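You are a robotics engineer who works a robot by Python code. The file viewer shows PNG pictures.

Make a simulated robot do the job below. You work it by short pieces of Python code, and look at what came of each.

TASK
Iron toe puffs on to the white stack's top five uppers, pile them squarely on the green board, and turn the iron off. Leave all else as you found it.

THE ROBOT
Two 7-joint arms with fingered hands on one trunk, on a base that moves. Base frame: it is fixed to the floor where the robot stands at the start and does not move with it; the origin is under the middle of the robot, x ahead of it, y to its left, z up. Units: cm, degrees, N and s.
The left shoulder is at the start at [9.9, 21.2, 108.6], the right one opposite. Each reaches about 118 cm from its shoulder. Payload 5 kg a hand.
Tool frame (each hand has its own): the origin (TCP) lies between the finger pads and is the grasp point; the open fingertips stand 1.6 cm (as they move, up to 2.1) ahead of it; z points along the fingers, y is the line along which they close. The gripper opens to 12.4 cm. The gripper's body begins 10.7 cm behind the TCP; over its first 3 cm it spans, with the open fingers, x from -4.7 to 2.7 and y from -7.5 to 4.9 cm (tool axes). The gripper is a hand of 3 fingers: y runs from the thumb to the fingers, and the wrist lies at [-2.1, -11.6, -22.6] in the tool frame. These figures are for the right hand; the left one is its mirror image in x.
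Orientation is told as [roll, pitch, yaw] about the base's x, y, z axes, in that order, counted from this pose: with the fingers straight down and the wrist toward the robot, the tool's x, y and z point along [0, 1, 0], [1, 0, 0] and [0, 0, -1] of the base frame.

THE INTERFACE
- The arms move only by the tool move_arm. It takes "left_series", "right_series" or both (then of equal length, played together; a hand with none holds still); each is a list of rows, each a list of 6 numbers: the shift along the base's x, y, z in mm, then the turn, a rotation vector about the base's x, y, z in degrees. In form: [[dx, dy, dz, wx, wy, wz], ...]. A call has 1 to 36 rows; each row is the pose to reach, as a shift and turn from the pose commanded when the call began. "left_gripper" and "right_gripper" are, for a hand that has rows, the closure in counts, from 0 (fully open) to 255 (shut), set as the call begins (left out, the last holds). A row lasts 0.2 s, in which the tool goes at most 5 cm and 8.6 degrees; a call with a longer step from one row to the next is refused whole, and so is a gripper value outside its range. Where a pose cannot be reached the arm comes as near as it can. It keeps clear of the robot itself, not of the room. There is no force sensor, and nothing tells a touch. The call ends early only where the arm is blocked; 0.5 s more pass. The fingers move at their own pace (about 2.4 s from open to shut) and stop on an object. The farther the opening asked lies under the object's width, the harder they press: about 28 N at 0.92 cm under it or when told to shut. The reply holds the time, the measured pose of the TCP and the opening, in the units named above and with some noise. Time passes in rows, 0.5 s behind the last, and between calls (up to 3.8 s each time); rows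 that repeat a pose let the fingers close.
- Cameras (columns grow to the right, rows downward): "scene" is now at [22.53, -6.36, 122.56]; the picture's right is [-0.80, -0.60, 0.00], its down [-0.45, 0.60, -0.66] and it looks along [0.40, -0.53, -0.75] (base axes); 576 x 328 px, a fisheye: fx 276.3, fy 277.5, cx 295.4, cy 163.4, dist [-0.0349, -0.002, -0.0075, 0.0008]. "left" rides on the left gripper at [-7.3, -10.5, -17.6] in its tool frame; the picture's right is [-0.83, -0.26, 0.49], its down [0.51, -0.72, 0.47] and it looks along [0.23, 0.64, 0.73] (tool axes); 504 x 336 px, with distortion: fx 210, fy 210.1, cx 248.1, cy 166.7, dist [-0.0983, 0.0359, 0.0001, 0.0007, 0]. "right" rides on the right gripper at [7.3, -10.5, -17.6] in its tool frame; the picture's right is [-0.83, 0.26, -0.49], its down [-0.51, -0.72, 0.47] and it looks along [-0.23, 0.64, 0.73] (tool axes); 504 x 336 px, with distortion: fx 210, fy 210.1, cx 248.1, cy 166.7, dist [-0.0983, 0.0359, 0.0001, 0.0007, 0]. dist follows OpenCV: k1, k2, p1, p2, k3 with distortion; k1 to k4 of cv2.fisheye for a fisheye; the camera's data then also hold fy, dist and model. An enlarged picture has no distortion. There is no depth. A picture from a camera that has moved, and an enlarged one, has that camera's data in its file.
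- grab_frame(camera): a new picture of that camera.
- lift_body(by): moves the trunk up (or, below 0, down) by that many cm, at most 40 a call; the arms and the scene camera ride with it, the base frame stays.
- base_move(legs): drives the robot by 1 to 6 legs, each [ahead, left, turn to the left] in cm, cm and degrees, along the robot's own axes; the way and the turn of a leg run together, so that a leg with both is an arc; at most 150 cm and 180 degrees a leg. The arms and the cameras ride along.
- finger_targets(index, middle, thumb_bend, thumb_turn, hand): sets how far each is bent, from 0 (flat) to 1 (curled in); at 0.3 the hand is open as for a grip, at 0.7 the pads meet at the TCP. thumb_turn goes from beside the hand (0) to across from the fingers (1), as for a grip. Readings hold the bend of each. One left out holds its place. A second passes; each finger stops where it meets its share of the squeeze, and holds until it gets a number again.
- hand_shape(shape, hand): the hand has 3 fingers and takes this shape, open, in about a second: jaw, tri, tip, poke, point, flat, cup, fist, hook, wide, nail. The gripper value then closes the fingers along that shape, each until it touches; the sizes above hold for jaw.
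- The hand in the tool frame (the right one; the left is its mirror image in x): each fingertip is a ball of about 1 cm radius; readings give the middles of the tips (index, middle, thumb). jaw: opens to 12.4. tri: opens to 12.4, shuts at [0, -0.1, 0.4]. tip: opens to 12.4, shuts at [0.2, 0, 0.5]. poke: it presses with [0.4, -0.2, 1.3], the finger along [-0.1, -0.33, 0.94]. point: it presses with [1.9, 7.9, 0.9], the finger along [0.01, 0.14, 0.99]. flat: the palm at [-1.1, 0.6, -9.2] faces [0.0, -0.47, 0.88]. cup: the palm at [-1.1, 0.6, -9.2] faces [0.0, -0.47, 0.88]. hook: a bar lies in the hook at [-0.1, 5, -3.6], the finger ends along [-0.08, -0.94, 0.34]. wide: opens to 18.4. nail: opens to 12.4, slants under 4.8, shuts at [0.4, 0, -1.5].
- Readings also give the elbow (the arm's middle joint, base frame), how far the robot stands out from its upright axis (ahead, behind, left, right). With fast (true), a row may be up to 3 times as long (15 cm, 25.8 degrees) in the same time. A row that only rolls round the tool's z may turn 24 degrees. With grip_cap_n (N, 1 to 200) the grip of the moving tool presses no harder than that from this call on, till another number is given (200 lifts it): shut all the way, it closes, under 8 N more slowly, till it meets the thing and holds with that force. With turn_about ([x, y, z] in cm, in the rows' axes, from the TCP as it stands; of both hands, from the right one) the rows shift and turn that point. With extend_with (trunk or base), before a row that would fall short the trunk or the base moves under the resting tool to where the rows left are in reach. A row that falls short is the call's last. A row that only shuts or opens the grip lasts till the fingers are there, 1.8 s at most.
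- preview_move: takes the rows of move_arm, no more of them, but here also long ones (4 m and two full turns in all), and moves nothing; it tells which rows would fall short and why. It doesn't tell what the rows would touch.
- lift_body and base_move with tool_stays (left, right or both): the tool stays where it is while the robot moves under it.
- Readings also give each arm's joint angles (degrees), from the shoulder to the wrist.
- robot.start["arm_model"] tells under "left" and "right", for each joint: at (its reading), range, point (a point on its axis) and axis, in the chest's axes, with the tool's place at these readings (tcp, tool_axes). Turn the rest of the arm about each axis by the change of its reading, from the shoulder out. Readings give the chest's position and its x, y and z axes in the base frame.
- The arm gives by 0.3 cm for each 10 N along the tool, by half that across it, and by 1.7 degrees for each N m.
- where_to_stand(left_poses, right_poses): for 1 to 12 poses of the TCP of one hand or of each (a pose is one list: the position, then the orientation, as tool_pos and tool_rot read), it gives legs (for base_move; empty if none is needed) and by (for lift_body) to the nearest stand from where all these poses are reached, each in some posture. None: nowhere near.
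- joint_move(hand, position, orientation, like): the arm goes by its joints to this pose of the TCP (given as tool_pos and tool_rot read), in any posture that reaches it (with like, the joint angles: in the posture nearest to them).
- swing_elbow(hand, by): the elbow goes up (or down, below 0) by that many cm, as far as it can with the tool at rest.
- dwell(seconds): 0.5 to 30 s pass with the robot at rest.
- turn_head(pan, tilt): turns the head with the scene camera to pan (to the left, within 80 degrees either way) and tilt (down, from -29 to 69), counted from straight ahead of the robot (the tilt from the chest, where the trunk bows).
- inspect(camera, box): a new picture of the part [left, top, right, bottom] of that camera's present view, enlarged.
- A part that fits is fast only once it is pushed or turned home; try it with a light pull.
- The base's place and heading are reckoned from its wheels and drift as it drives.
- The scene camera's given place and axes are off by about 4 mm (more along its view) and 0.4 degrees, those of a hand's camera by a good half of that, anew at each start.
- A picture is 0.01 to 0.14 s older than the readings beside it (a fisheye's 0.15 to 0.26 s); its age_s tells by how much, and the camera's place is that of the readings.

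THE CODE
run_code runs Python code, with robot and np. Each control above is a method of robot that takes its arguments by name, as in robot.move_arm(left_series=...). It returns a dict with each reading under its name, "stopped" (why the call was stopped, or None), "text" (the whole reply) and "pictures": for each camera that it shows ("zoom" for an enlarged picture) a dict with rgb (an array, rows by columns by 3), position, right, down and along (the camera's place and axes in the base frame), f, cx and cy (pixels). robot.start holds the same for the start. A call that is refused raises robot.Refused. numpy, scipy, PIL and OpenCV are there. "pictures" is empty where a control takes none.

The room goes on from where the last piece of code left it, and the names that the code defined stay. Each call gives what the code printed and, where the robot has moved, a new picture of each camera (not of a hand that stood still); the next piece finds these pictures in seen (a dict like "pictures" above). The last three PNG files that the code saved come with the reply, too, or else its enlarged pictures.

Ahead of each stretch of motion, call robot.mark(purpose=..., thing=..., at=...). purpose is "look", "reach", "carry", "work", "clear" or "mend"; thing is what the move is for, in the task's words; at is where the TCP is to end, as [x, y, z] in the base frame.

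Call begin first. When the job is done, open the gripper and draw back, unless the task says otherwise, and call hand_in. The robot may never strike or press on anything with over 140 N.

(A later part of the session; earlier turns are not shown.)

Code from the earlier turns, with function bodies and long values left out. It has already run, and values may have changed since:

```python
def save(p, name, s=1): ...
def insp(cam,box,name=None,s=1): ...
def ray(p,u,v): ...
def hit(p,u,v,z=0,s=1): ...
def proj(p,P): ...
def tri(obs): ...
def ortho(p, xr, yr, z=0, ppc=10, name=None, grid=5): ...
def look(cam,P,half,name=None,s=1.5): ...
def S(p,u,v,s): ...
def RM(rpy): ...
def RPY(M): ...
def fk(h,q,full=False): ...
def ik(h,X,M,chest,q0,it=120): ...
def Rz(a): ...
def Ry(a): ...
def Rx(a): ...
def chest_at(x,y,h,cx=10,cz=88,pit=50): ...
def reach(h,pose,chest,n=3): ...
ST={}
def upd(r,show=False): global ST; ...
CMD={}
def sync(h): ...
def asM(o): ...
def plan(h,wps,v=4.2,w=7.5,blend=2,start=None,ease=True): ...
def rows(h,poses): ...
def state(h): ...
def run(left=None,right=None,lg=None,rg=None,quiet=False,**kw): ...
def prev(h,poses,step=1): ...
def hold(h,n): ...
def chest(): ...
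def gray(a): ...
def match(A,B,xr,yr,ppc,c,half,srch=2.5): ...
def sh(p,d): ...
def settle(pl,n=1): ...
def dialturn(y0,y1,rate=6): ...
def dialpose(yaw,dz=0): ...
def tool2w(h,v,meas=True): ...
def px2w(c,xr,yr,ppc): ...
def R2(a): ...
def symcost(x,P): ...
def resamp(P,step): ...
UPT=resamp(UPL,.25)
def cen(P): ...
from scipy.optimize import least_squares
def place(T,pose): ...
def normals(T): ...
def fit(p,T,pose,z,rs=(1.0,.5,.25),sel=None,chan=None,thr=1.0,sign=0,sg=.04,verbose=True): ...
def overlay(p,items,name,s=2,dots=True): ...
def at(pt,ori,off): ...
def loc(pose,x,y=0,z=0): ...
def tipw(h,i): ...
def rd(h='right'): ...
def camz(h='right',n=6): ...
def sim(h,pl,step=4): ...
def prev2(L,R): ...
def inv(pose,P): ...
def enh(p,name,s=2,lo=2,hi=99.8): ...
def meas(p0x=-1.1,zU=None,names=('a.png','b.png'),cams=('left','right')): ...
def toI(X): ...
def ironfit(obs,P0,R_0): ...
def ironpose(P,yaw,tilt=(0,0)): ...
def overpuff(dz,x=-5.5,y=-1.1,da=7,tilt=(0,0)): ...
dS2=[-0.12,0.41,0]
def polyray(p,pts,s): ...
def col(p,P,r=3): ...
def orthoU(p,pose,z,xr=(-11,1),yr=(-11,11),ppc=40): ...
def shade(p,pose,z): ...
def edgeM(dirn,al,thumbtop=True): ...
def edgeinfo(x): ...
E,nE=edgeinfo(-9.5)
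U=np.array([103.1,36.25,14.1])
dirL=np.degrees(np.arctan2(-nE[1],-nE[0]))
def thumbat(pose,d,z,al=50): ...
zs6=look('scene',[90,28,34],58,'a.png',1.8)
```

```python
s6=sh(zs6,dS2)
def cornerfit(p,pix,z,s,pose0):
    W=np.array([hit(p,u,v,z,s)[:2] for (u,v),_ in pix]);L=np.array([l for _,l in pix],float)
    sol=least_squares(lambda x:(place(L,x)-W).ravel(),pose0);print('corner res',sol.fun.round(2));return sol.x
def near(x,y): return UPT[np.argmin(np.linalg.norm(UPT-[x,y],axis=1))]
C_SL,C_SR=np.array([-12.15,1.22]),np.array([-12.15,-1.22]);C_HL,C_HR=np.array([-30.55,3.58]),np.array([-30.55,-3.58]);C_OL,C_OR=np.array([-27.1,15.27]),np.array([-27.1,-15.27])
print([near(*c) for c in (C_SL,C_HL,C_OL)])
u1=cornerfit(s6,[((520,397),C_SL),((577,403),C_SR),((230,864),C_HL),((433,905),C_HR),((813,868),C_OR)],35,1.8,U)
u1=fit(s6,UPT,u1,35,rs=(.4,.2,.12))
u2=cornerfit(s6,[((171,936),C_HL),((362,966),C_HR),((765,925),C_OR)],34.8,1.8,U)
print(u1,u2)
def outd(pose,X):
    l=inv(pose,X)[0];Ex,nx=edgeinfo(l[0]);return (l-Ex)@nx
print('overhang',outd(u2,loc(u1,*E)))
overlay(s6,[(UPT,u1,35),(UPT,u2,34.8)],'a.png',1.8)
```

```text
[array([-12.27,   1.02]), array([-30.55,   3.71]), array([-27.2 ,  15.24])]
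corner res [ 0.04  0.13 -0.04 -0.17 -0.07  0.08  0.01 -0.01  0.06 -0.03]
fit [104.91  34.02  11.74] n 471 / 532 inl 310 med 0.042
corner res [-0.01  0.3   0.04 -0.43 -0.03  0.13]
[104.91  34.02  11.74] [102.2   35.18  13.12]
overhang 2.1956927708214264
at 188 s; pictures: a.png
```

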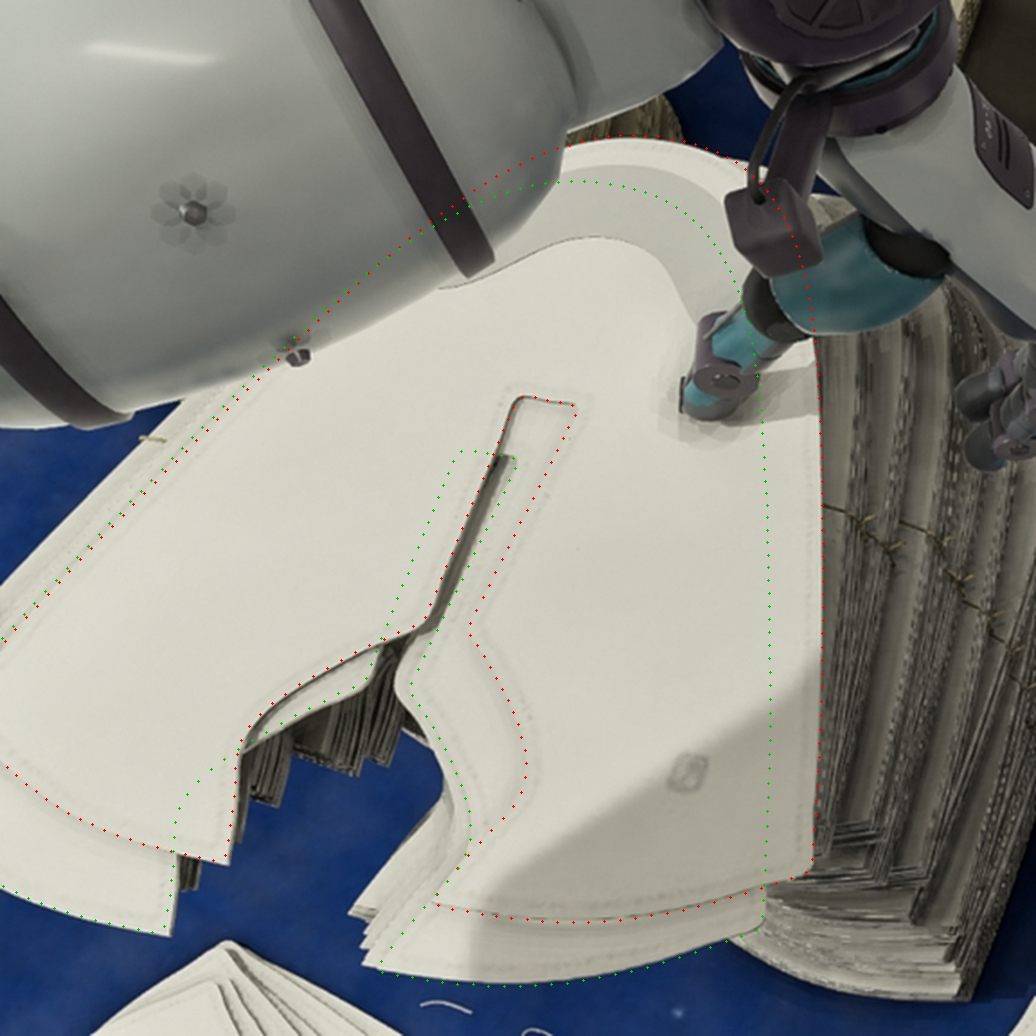

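```python
PIN=np.array([0.1,0,0.45])
def pinchat(pose,z,al,d=-1.35,dv=(0,0,0)): return at(loc(pose,*(E+d*nE),z)+np.array(dv),edgeM(pose[2]+dirL,al),PIN)
robot.mark(purpose='reach',thing='fused upper',at=list(pinchat(u1,34.55,35)[0]))
pl=plan('left',[pinchat(u1,34.55,35)],v=1.3,w=4.5,blend=1)
run(left=pl+[pl[-1]]*(11-len(pl)),lg=255,grip_cap_n=12,quiet=True);print(rd('left'))
zs6=look('scene',[94,26,34],40,'a.png',1.8)
zl5=insp('left',[190,140,400,300],'b.png',2)
```

```text
tcp [96.96, 23.72, 34.79] cmdz 34.81 rot [0.1, 54.8, -56.2] | idx [96.67 22.64 33.  ] th [95.04 26.44 39.04] | tips [-0.84, 1.89, 0.43] [-0.08, -5.39, 0.27] w 4.59
at 191 s; pictures: scene, left, a.png, b.png
```

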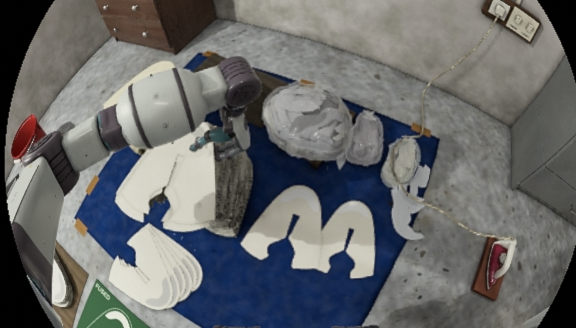

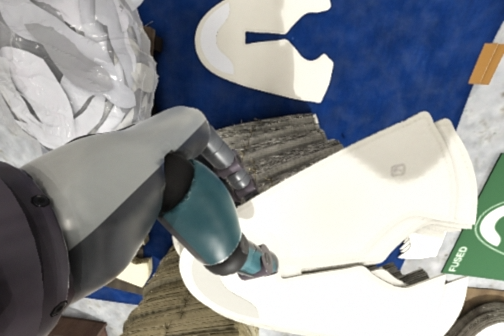

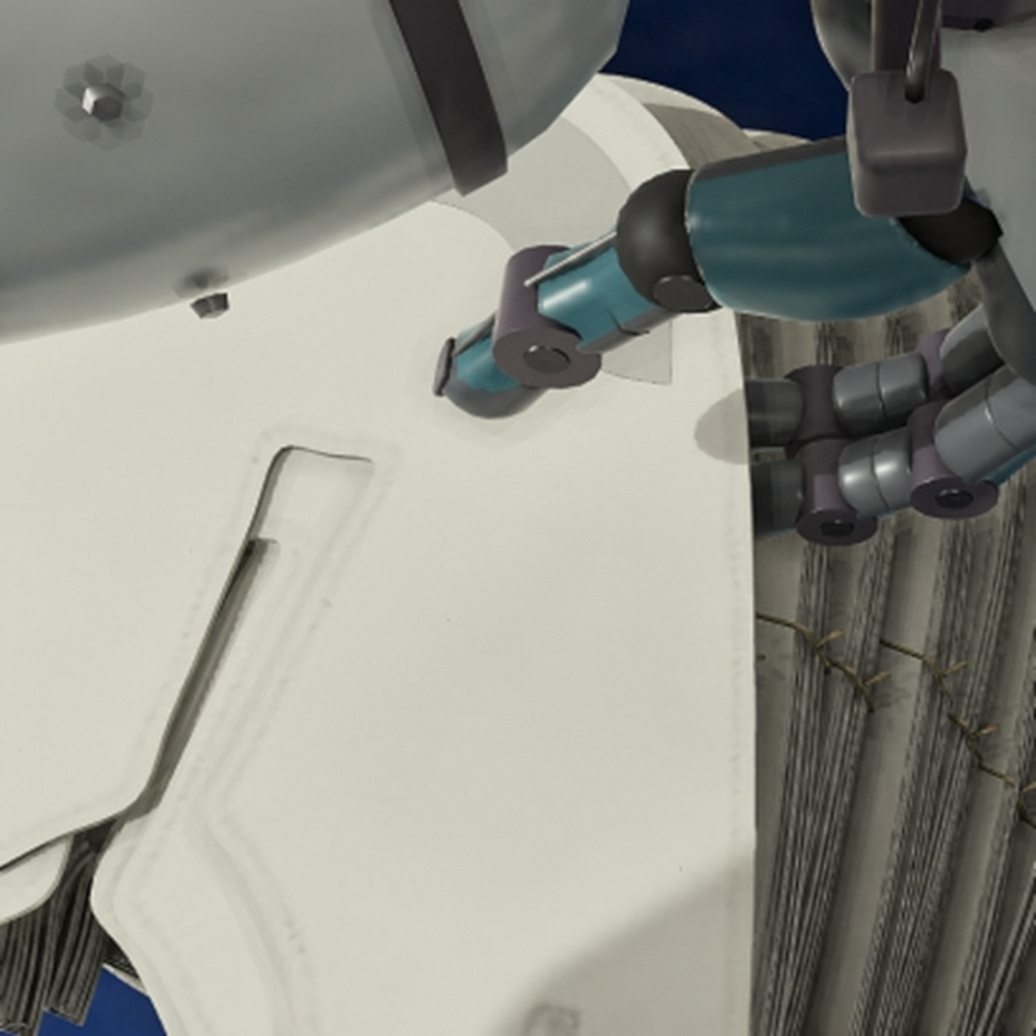

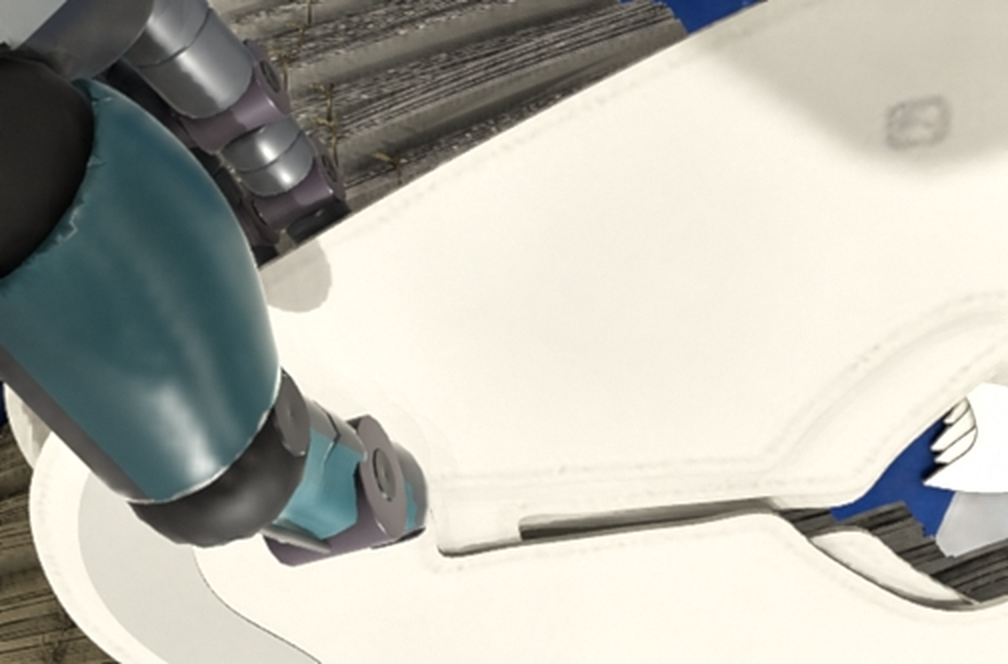

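```python
run(left=hold('left',5),lg=255,quiet=True);print(rd('left'),ST['left_bend'])
zs6=look('scene',[94,26,34],40,'a.png',1.8)
zl5=insp('left',[190,140,400,300],'b.png',2)
```

```text
tcp [96.94, 23.74, 34.8] cmdz 34.81 rot [0.2, 54.9, -55.9] | idx [95.96 23.5  34.33] th [96.05 24.75 35.93] | tips [-0.95, 0.18, 0.55] [-0.17, -1.69, 0.44] w 0.02 [0.71, 0.72, 0.67, 1.0]
at 194 s; pictures: scene, left, a.png, b.png
```

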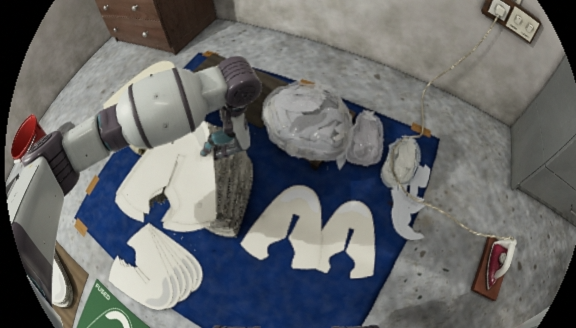

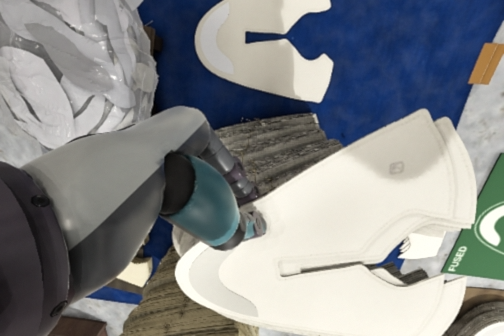

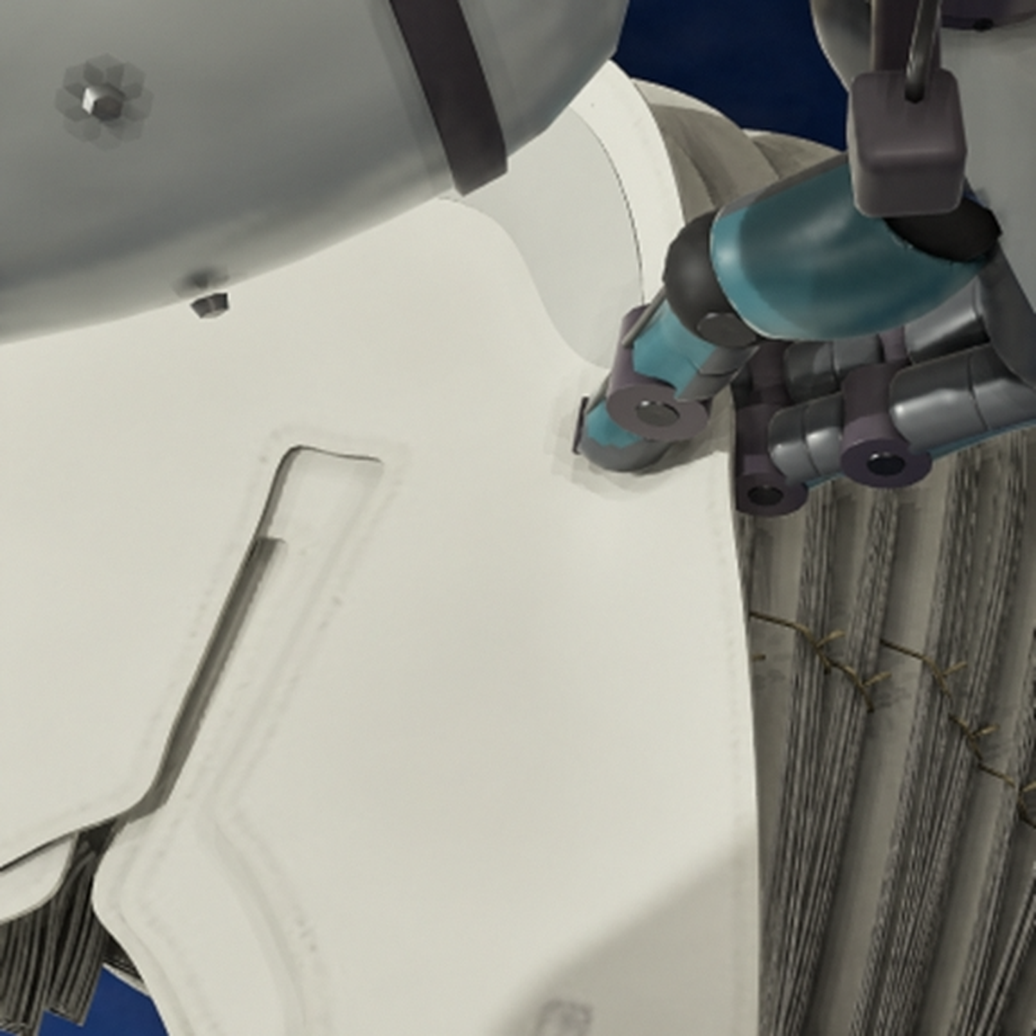

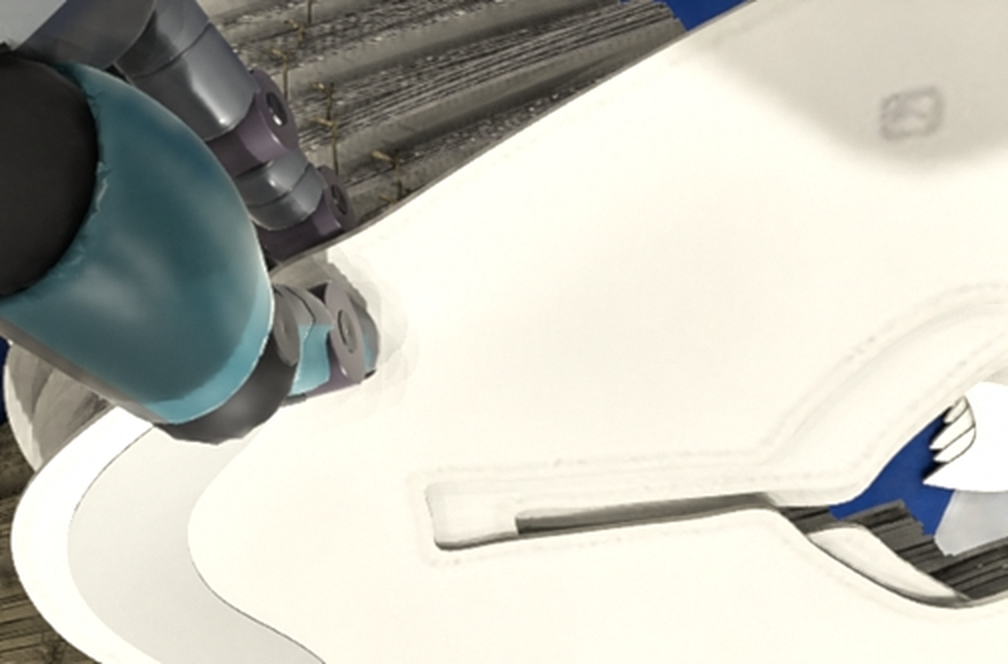

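```python
robot.mark(purpose='carry',thing='fused upper',at=[24.5,37.5,3])
P,M=CMD['left'];nW=np.r_[R2(u1[2])@nE,0]
run(left=settle(plan('left',[(P+nW*1.5+[0,0,3],M,1.0),(P+nW*3+[0,0,9],edgeM(u1[2]+dirL,45))],v=1.8)),quiet=True);print(rd('left'))
zs6=look('scene',[88,28,36],62,'a.png',1.8)
zl5=insp('left',[170,100,504,336],'b.png',2)
```

```text
tcp [98.43, 21.01, 43.9] cmdz 43.81 rot [0.2, 44.8, -56.2] | idx [97.5  20.7  43.38] th [97.56 22.17 44.7 ] | tips [-0.95, 0.18, 0.55] [-0.08, -1.59, 0.45] w 0.02
at 197 s; pictures: scene, left, a.png, b.png
```

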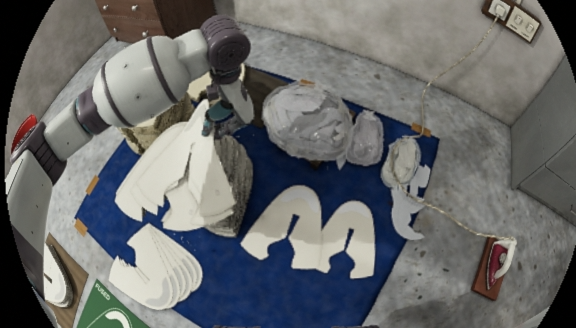

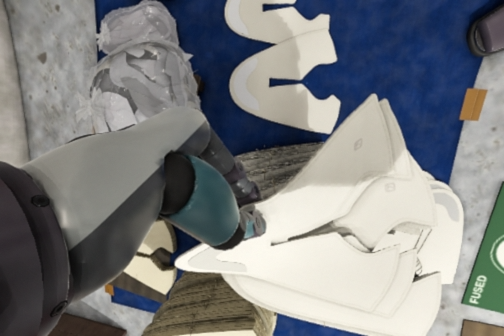

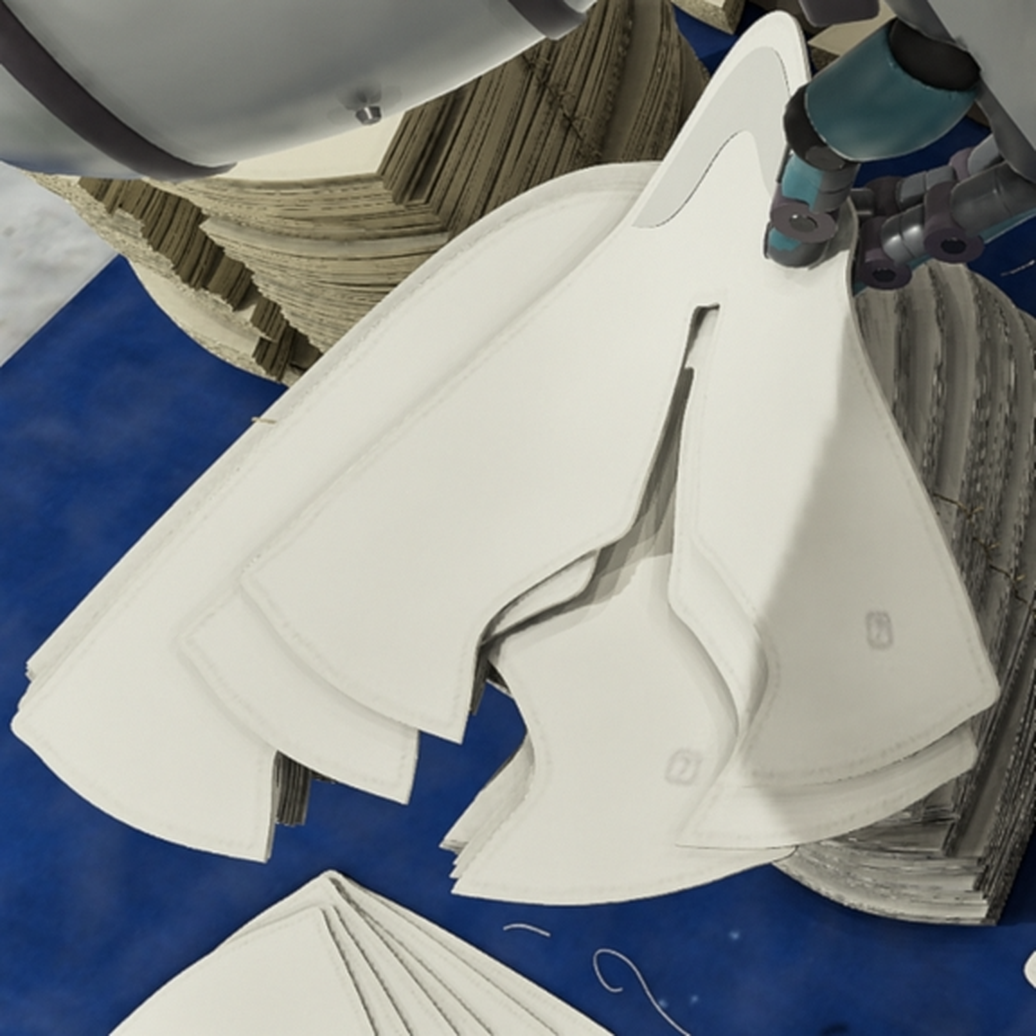

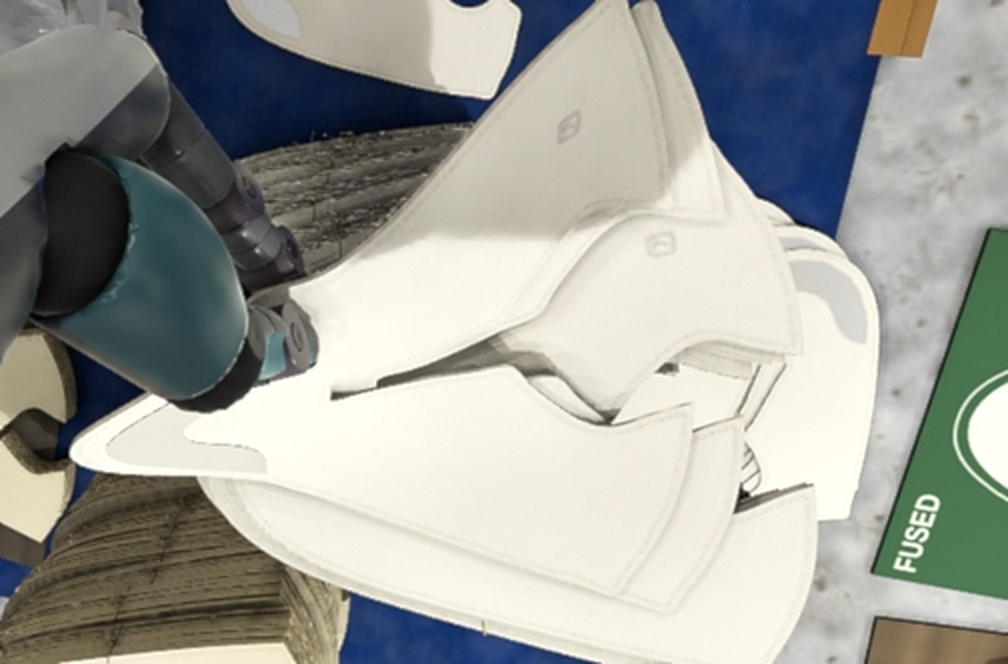

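```python
robot.mark(purpose='mend',thing='fused upper',at=list(P))
run(left=settle(plan('left',[(P+nW*1.5+[0,0,3],M),(P-nW*0.5+[0,0,-0.3],M,0.9)],v=1.5)),quiet=True);print(rd('left'))
zs6=look('scene',[88,28,35],62,'a.png',1.8)
```

```text
tcp [96.47, 24.1, 34.54] cmdz 34.51 rot [0.1, 55.0, -55.8] | idx [95.49 23.85 34.08] th [95.68 25.11 35.58] | tips [-0.95, 0.18, 0.55] [-0.08, -1.59, 0.45] w 0.02
at 199 s; pictures: scene, left, a.png
```

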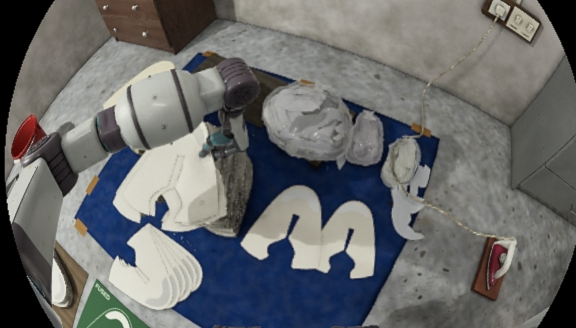

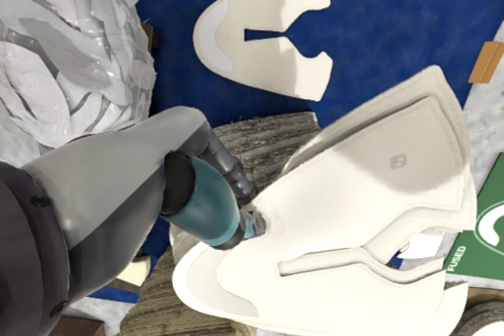

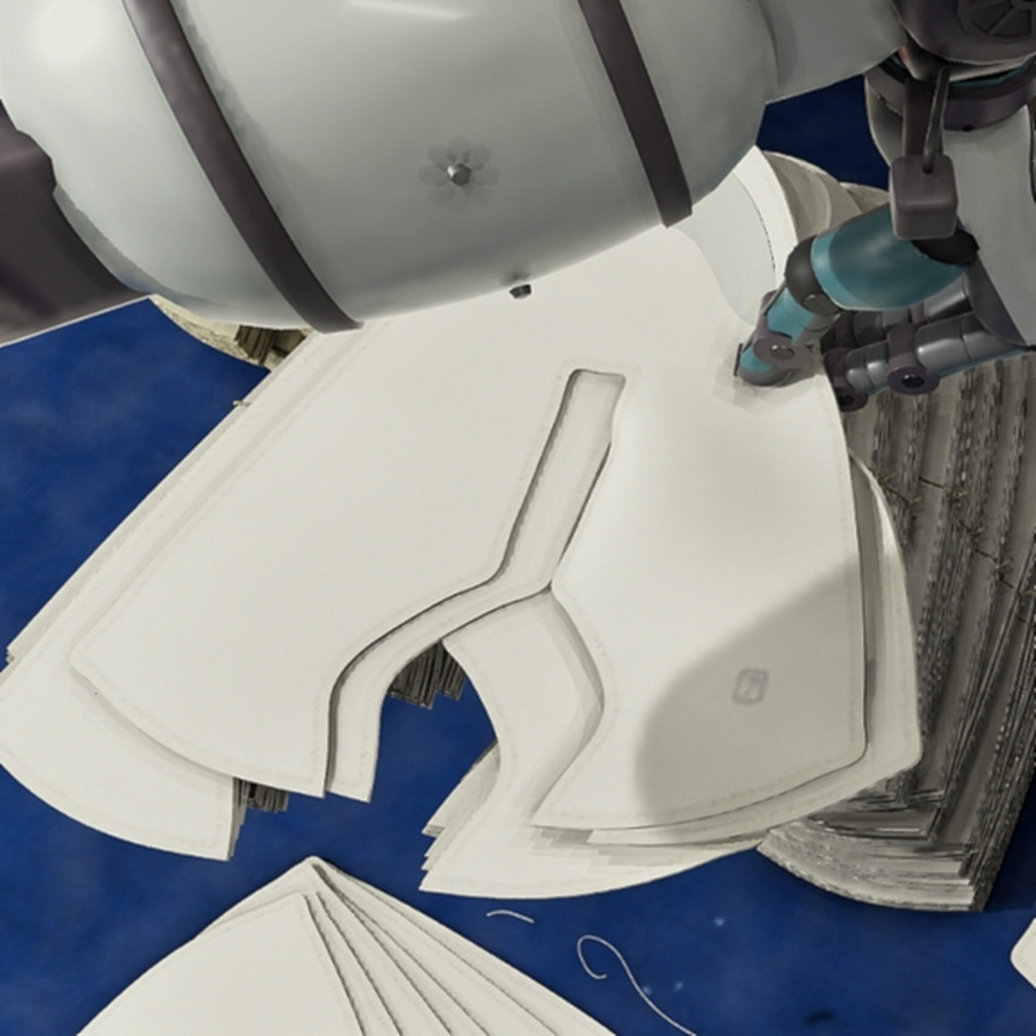

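```python
P1,M1=CMD['left']
pl=plan('left',[(P1+nW*1.2+[0,0,0.2],edgeM(u1[2]+dirL,45))],v=.3,w=2,blend=1)
run(left=pl+[pl[-1]]*(8-len(pl)),lg=70,quiet=True);print(rd('left'))
zs6=look('scene',[88,28,35],62,'a.png',1.8)
zl5=insp('left',[150,50,504,336],'b.png',2)
```

```text
tcp [97.12, 23.05, 34.71] cmdz 34.71 rot [0.1, 44.7, -55.9] | idx [98.47 19.64 30.49] th [94.71 26.56 38.34] | tips [-0.79, 5.51, 0.48] [-0.03, -5.58, 0.42] w 8.97
at 201 s; pictures: scene, left, a.png, b.png
```

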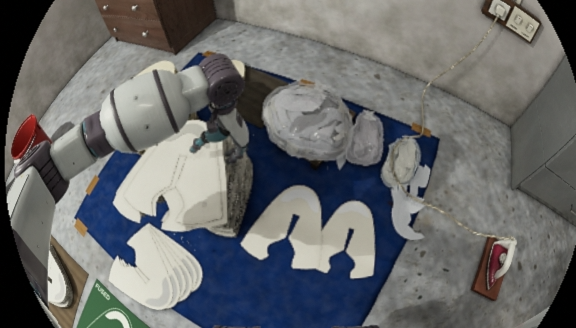

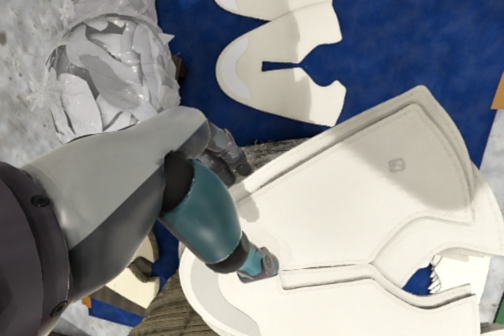

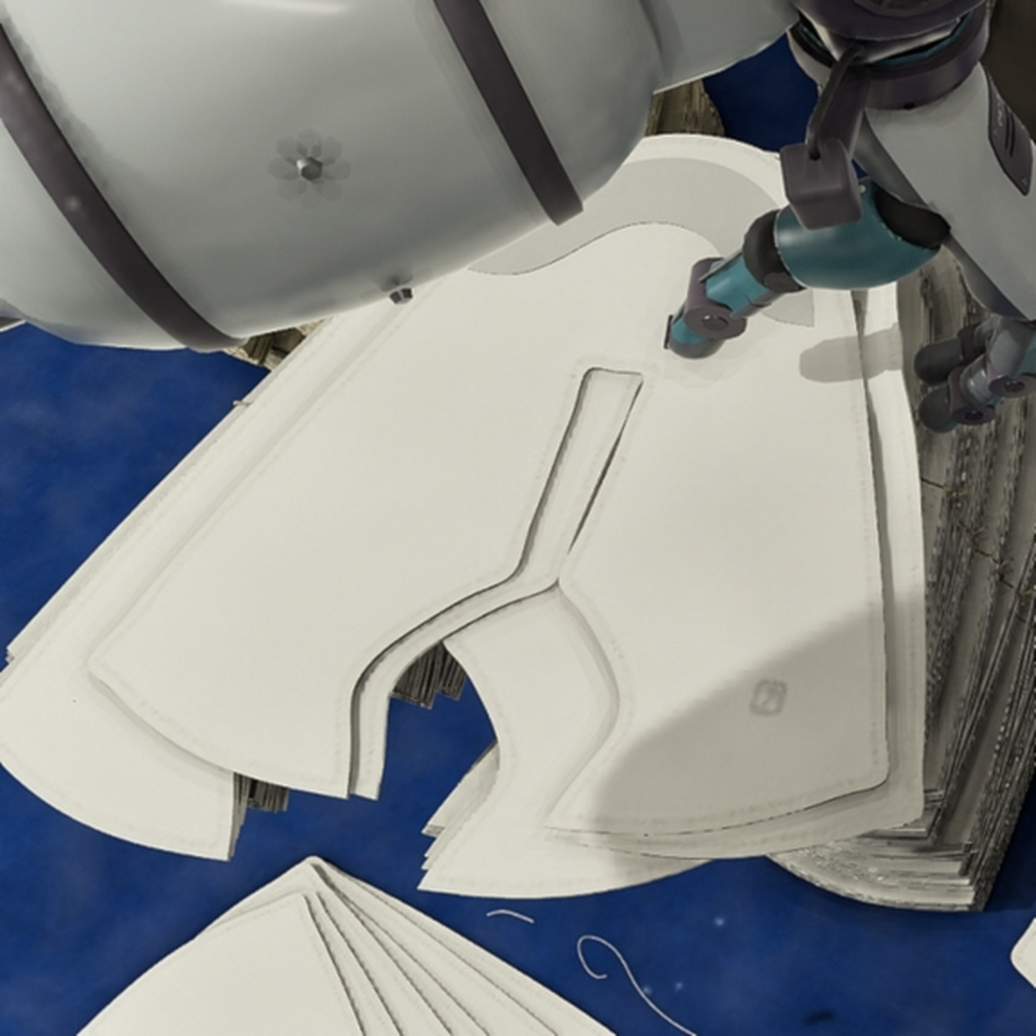

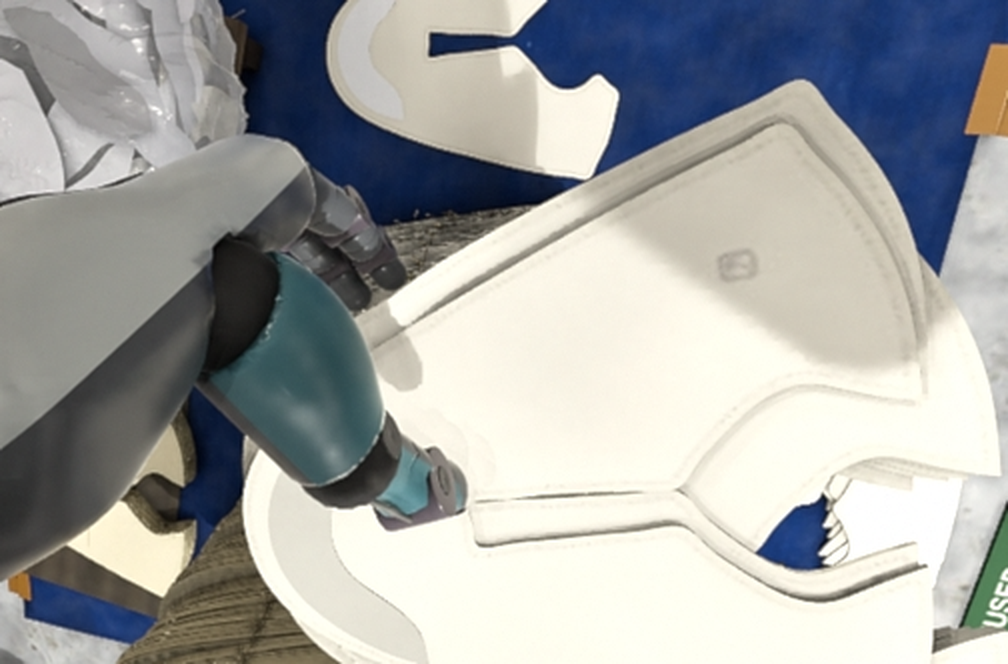

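```python
s6=sh(zs6,dS2)
u1=cornerfit(s6,[((590,369),C_SL),((642,373),C_SR),((348,798),C_HL),((547,826),C_HR),((888,785),C_OR),((88,662),C_OL)],35.1,1.8,U)
u2=cornerfit(s6,[((378,798),C_HL),((923,820),C_OR),((585,846),C_HR)],34.8,1.8,U)
u3=cornerfit(s6,[((229,860),C_HL),((419,889),C_HR),((-8,745),C_OL)],34.6,1.8,U)
u3=fit(s6,UPT,u3,34.6,rs=(.3,.15))
print(u1,u2,u3)
for x in (-6,-9.5,-16,-22):
    Ex,nx=edgeinfo(x);print(x,outd(u3,loc(u1,*Ex)).round(1),outd(u3,loc(u2,*Ex)).round(1))
overlay(s6,[(UPT,u1,35.1),(UPT,u2,34.8),(UPT,u3,34.6)],'a.png',1.8)
overlay(zl5,[(UPT,u1,35.1),(UPT,u2,34.8),(UPT,u3,34.6)],'b.png',2)
```

```text
corner res [ 0.08  0.02  0.03 -0.28 -0.03 -0.05 -0.13  0.21  0.15  0.23 -0.1  -0.12]
corner res [ 0.1  -0.49 -0.05  0.12 -0.05  0.37]
corner res [-0.09 -0.44  0.1  -0.45 -0.01  0.88]
fit [101.33  37.07  15.14] n 324 / 532 inl 239 med 0.022
[104.89  33.88  14.57] [105.68  30.3   10.2 ] [101.33  37.07  15.14]
-6 4.4 6.7
-9.5 4.5 6.8
-16 4.5 6.4
-22 4.4 5.8
at 201 s; pictures: a.png, b.png
```

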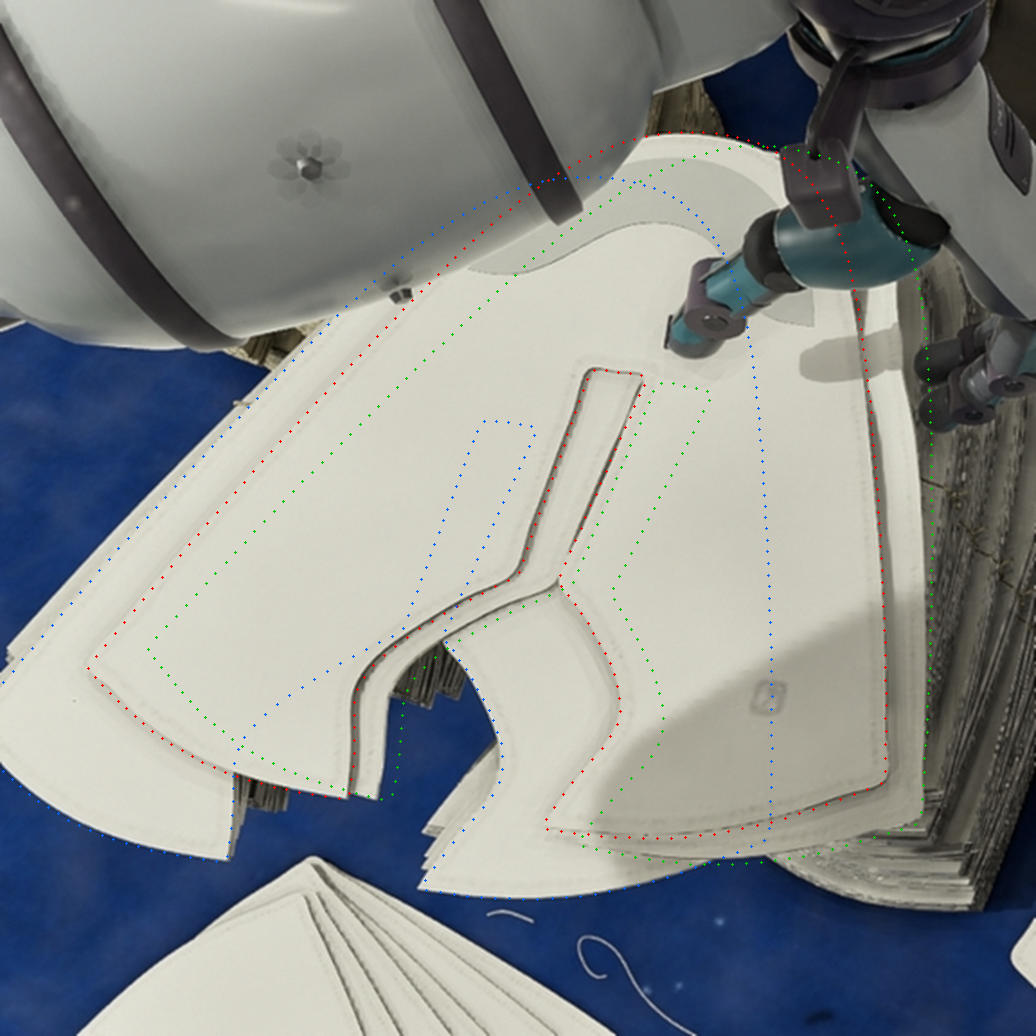

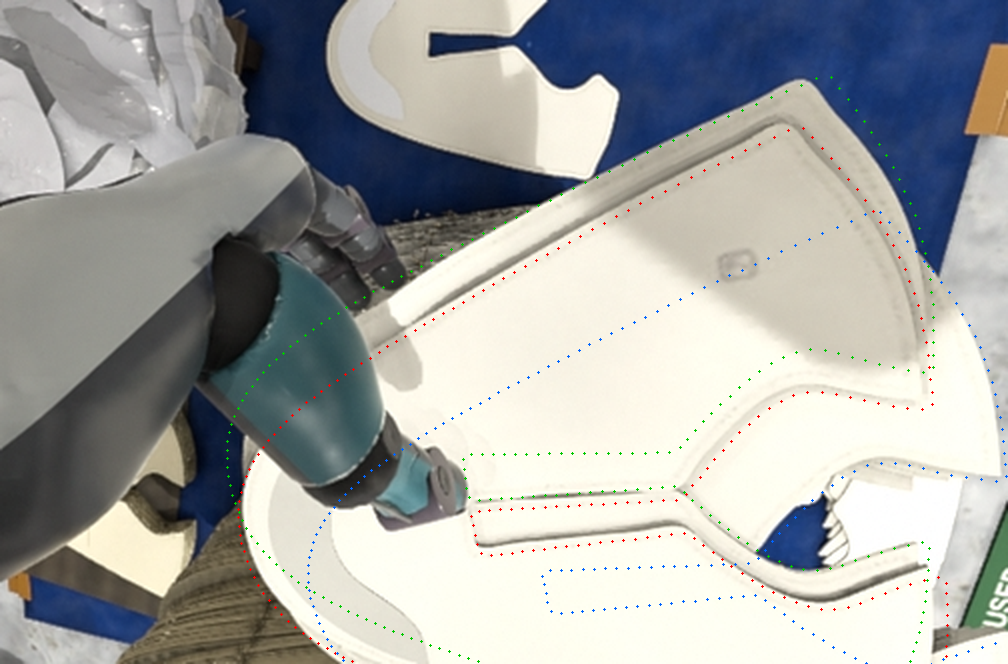

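```python
E,nE=edgeinfo(-11.5);dirL=np.degrees(np.arctan2(-nE[1],-nE[0]));print(E,nE,dirL)
FING=np.array([0.37,5.5,0.5])
def fingat(pose,d,z,al=70): return at(loc(pose,*(E+d*nE),z),edgeM(pose[2]+dirL,al),FING)
pl=plan('left',[fingat(u3,8.8,31.2,58),fingat(u3,8.6,33.2),fingat(u3,1.4,33.2)+(1.0,)],v=1.5,w=5,blend=1.5)
r=prev('left',pl)
if 'fall short' not in r['text']:
    run(left=settle(pl),quiet=True);print(rd('left'))
    zs6=look('scene',[88,28,35],62,'a.png',1.8)
    zl5=insp('left',[150,50,504,336],'b.png',2)
```

```text
[-11.5  -10.23] [ 0.36 -0.93] 110.86239034288441
every row is in reach
left fingertips at the last pose, as now bent (base frame): [[92.8, 22.4, 33.2], [94.6, 23.7, 33.2], [87.3, 31.3, 37.1]]
tcp [90.38, 26.85, 35.56] cmdz 35.55 rot [0.2, 19.9, -54.0] | idx [92.69 22.33 33.23] th [87.19 31.19 37.06] | tips [-0.79, 5.51, 0.48] [-0.03, -5.58, 0.42] w 8.98
at 204 s; pictures: scene, left, a.png, b.png
```

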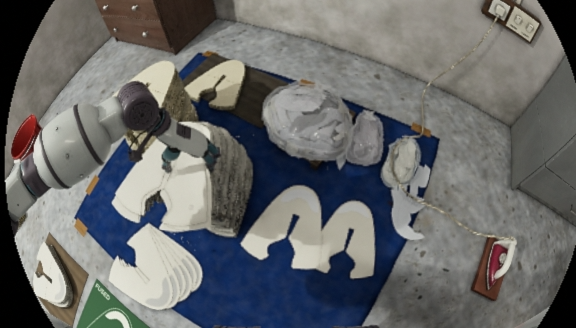

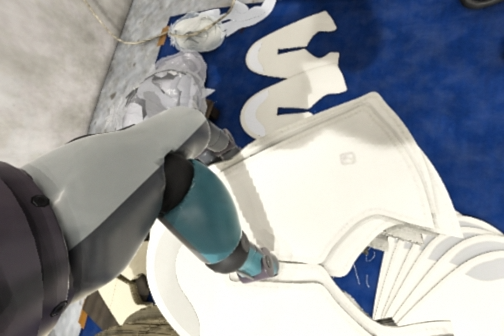

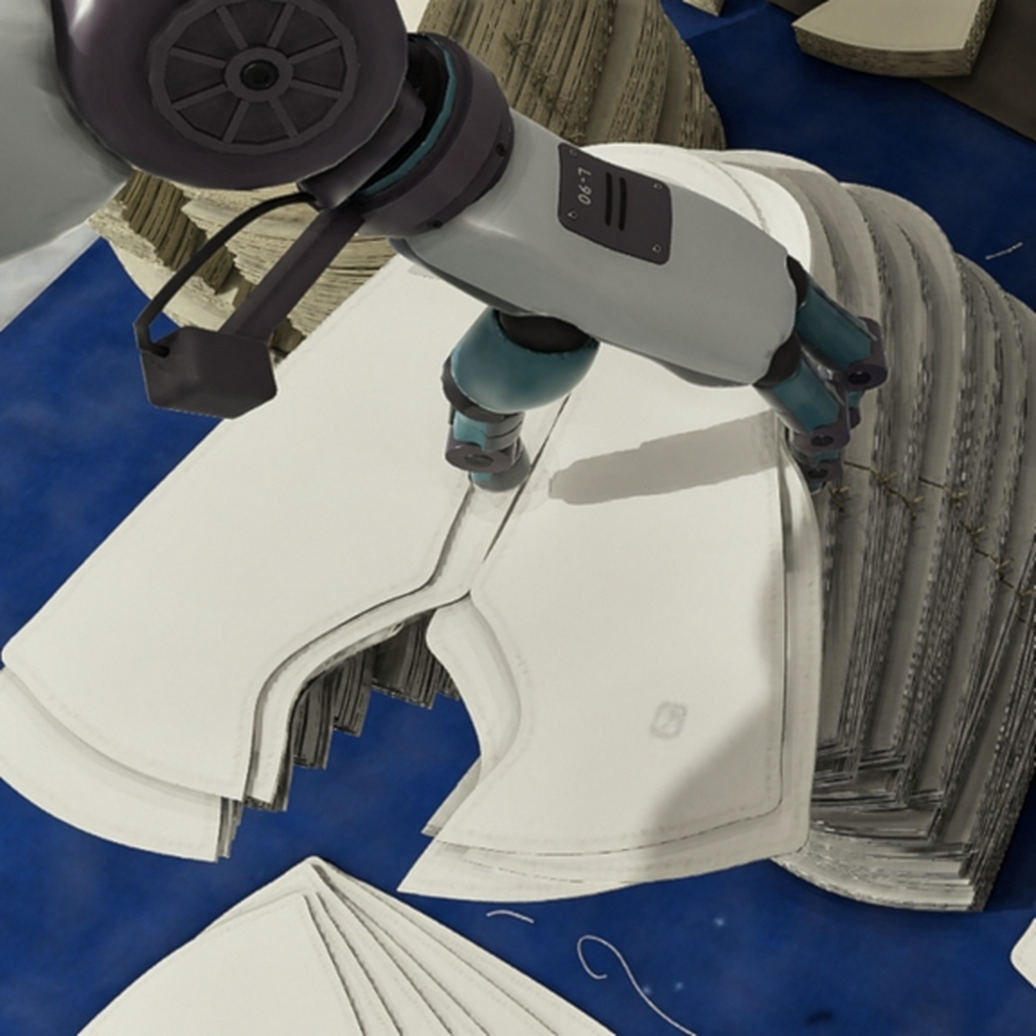

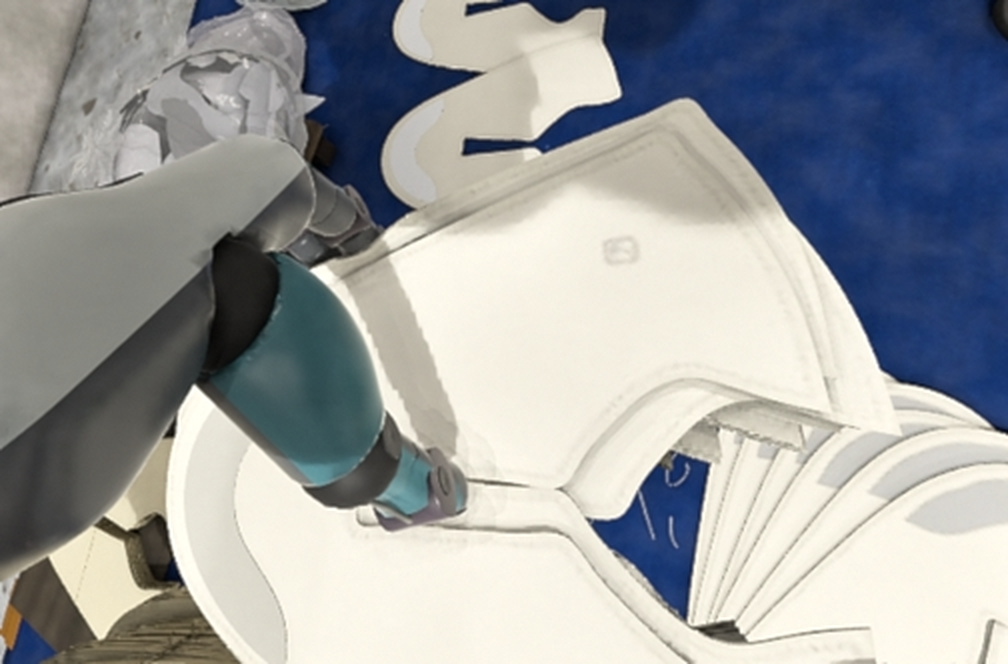

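```python
run(left=settle(plan('left',[fingat(u3,4.8,34.0)],v=1.4,blend=1)),quiet=True);print(rd('left'))
zs6=look('scene',[88,28,35],62,'a.png',1.8)
zs7=look('scene',[93,24,35],22,'c.png',1.6)
zl5=insp('left',[150,50,504,336],'b.png',2)
```

```text
tcp [92.28, 24.1, 36.43] cmdz 36.35 rot [0.3, 20.0, -54.1] | idx [94.53 19.6  34.05] th [89.1  28.45 37.94] | tips [-0.82, 5.48, 0.53] [-0.03, -5.58, 0.42] w 8.97
at 206 s; pictures: scene, left, a.png, c.png, b.png
```

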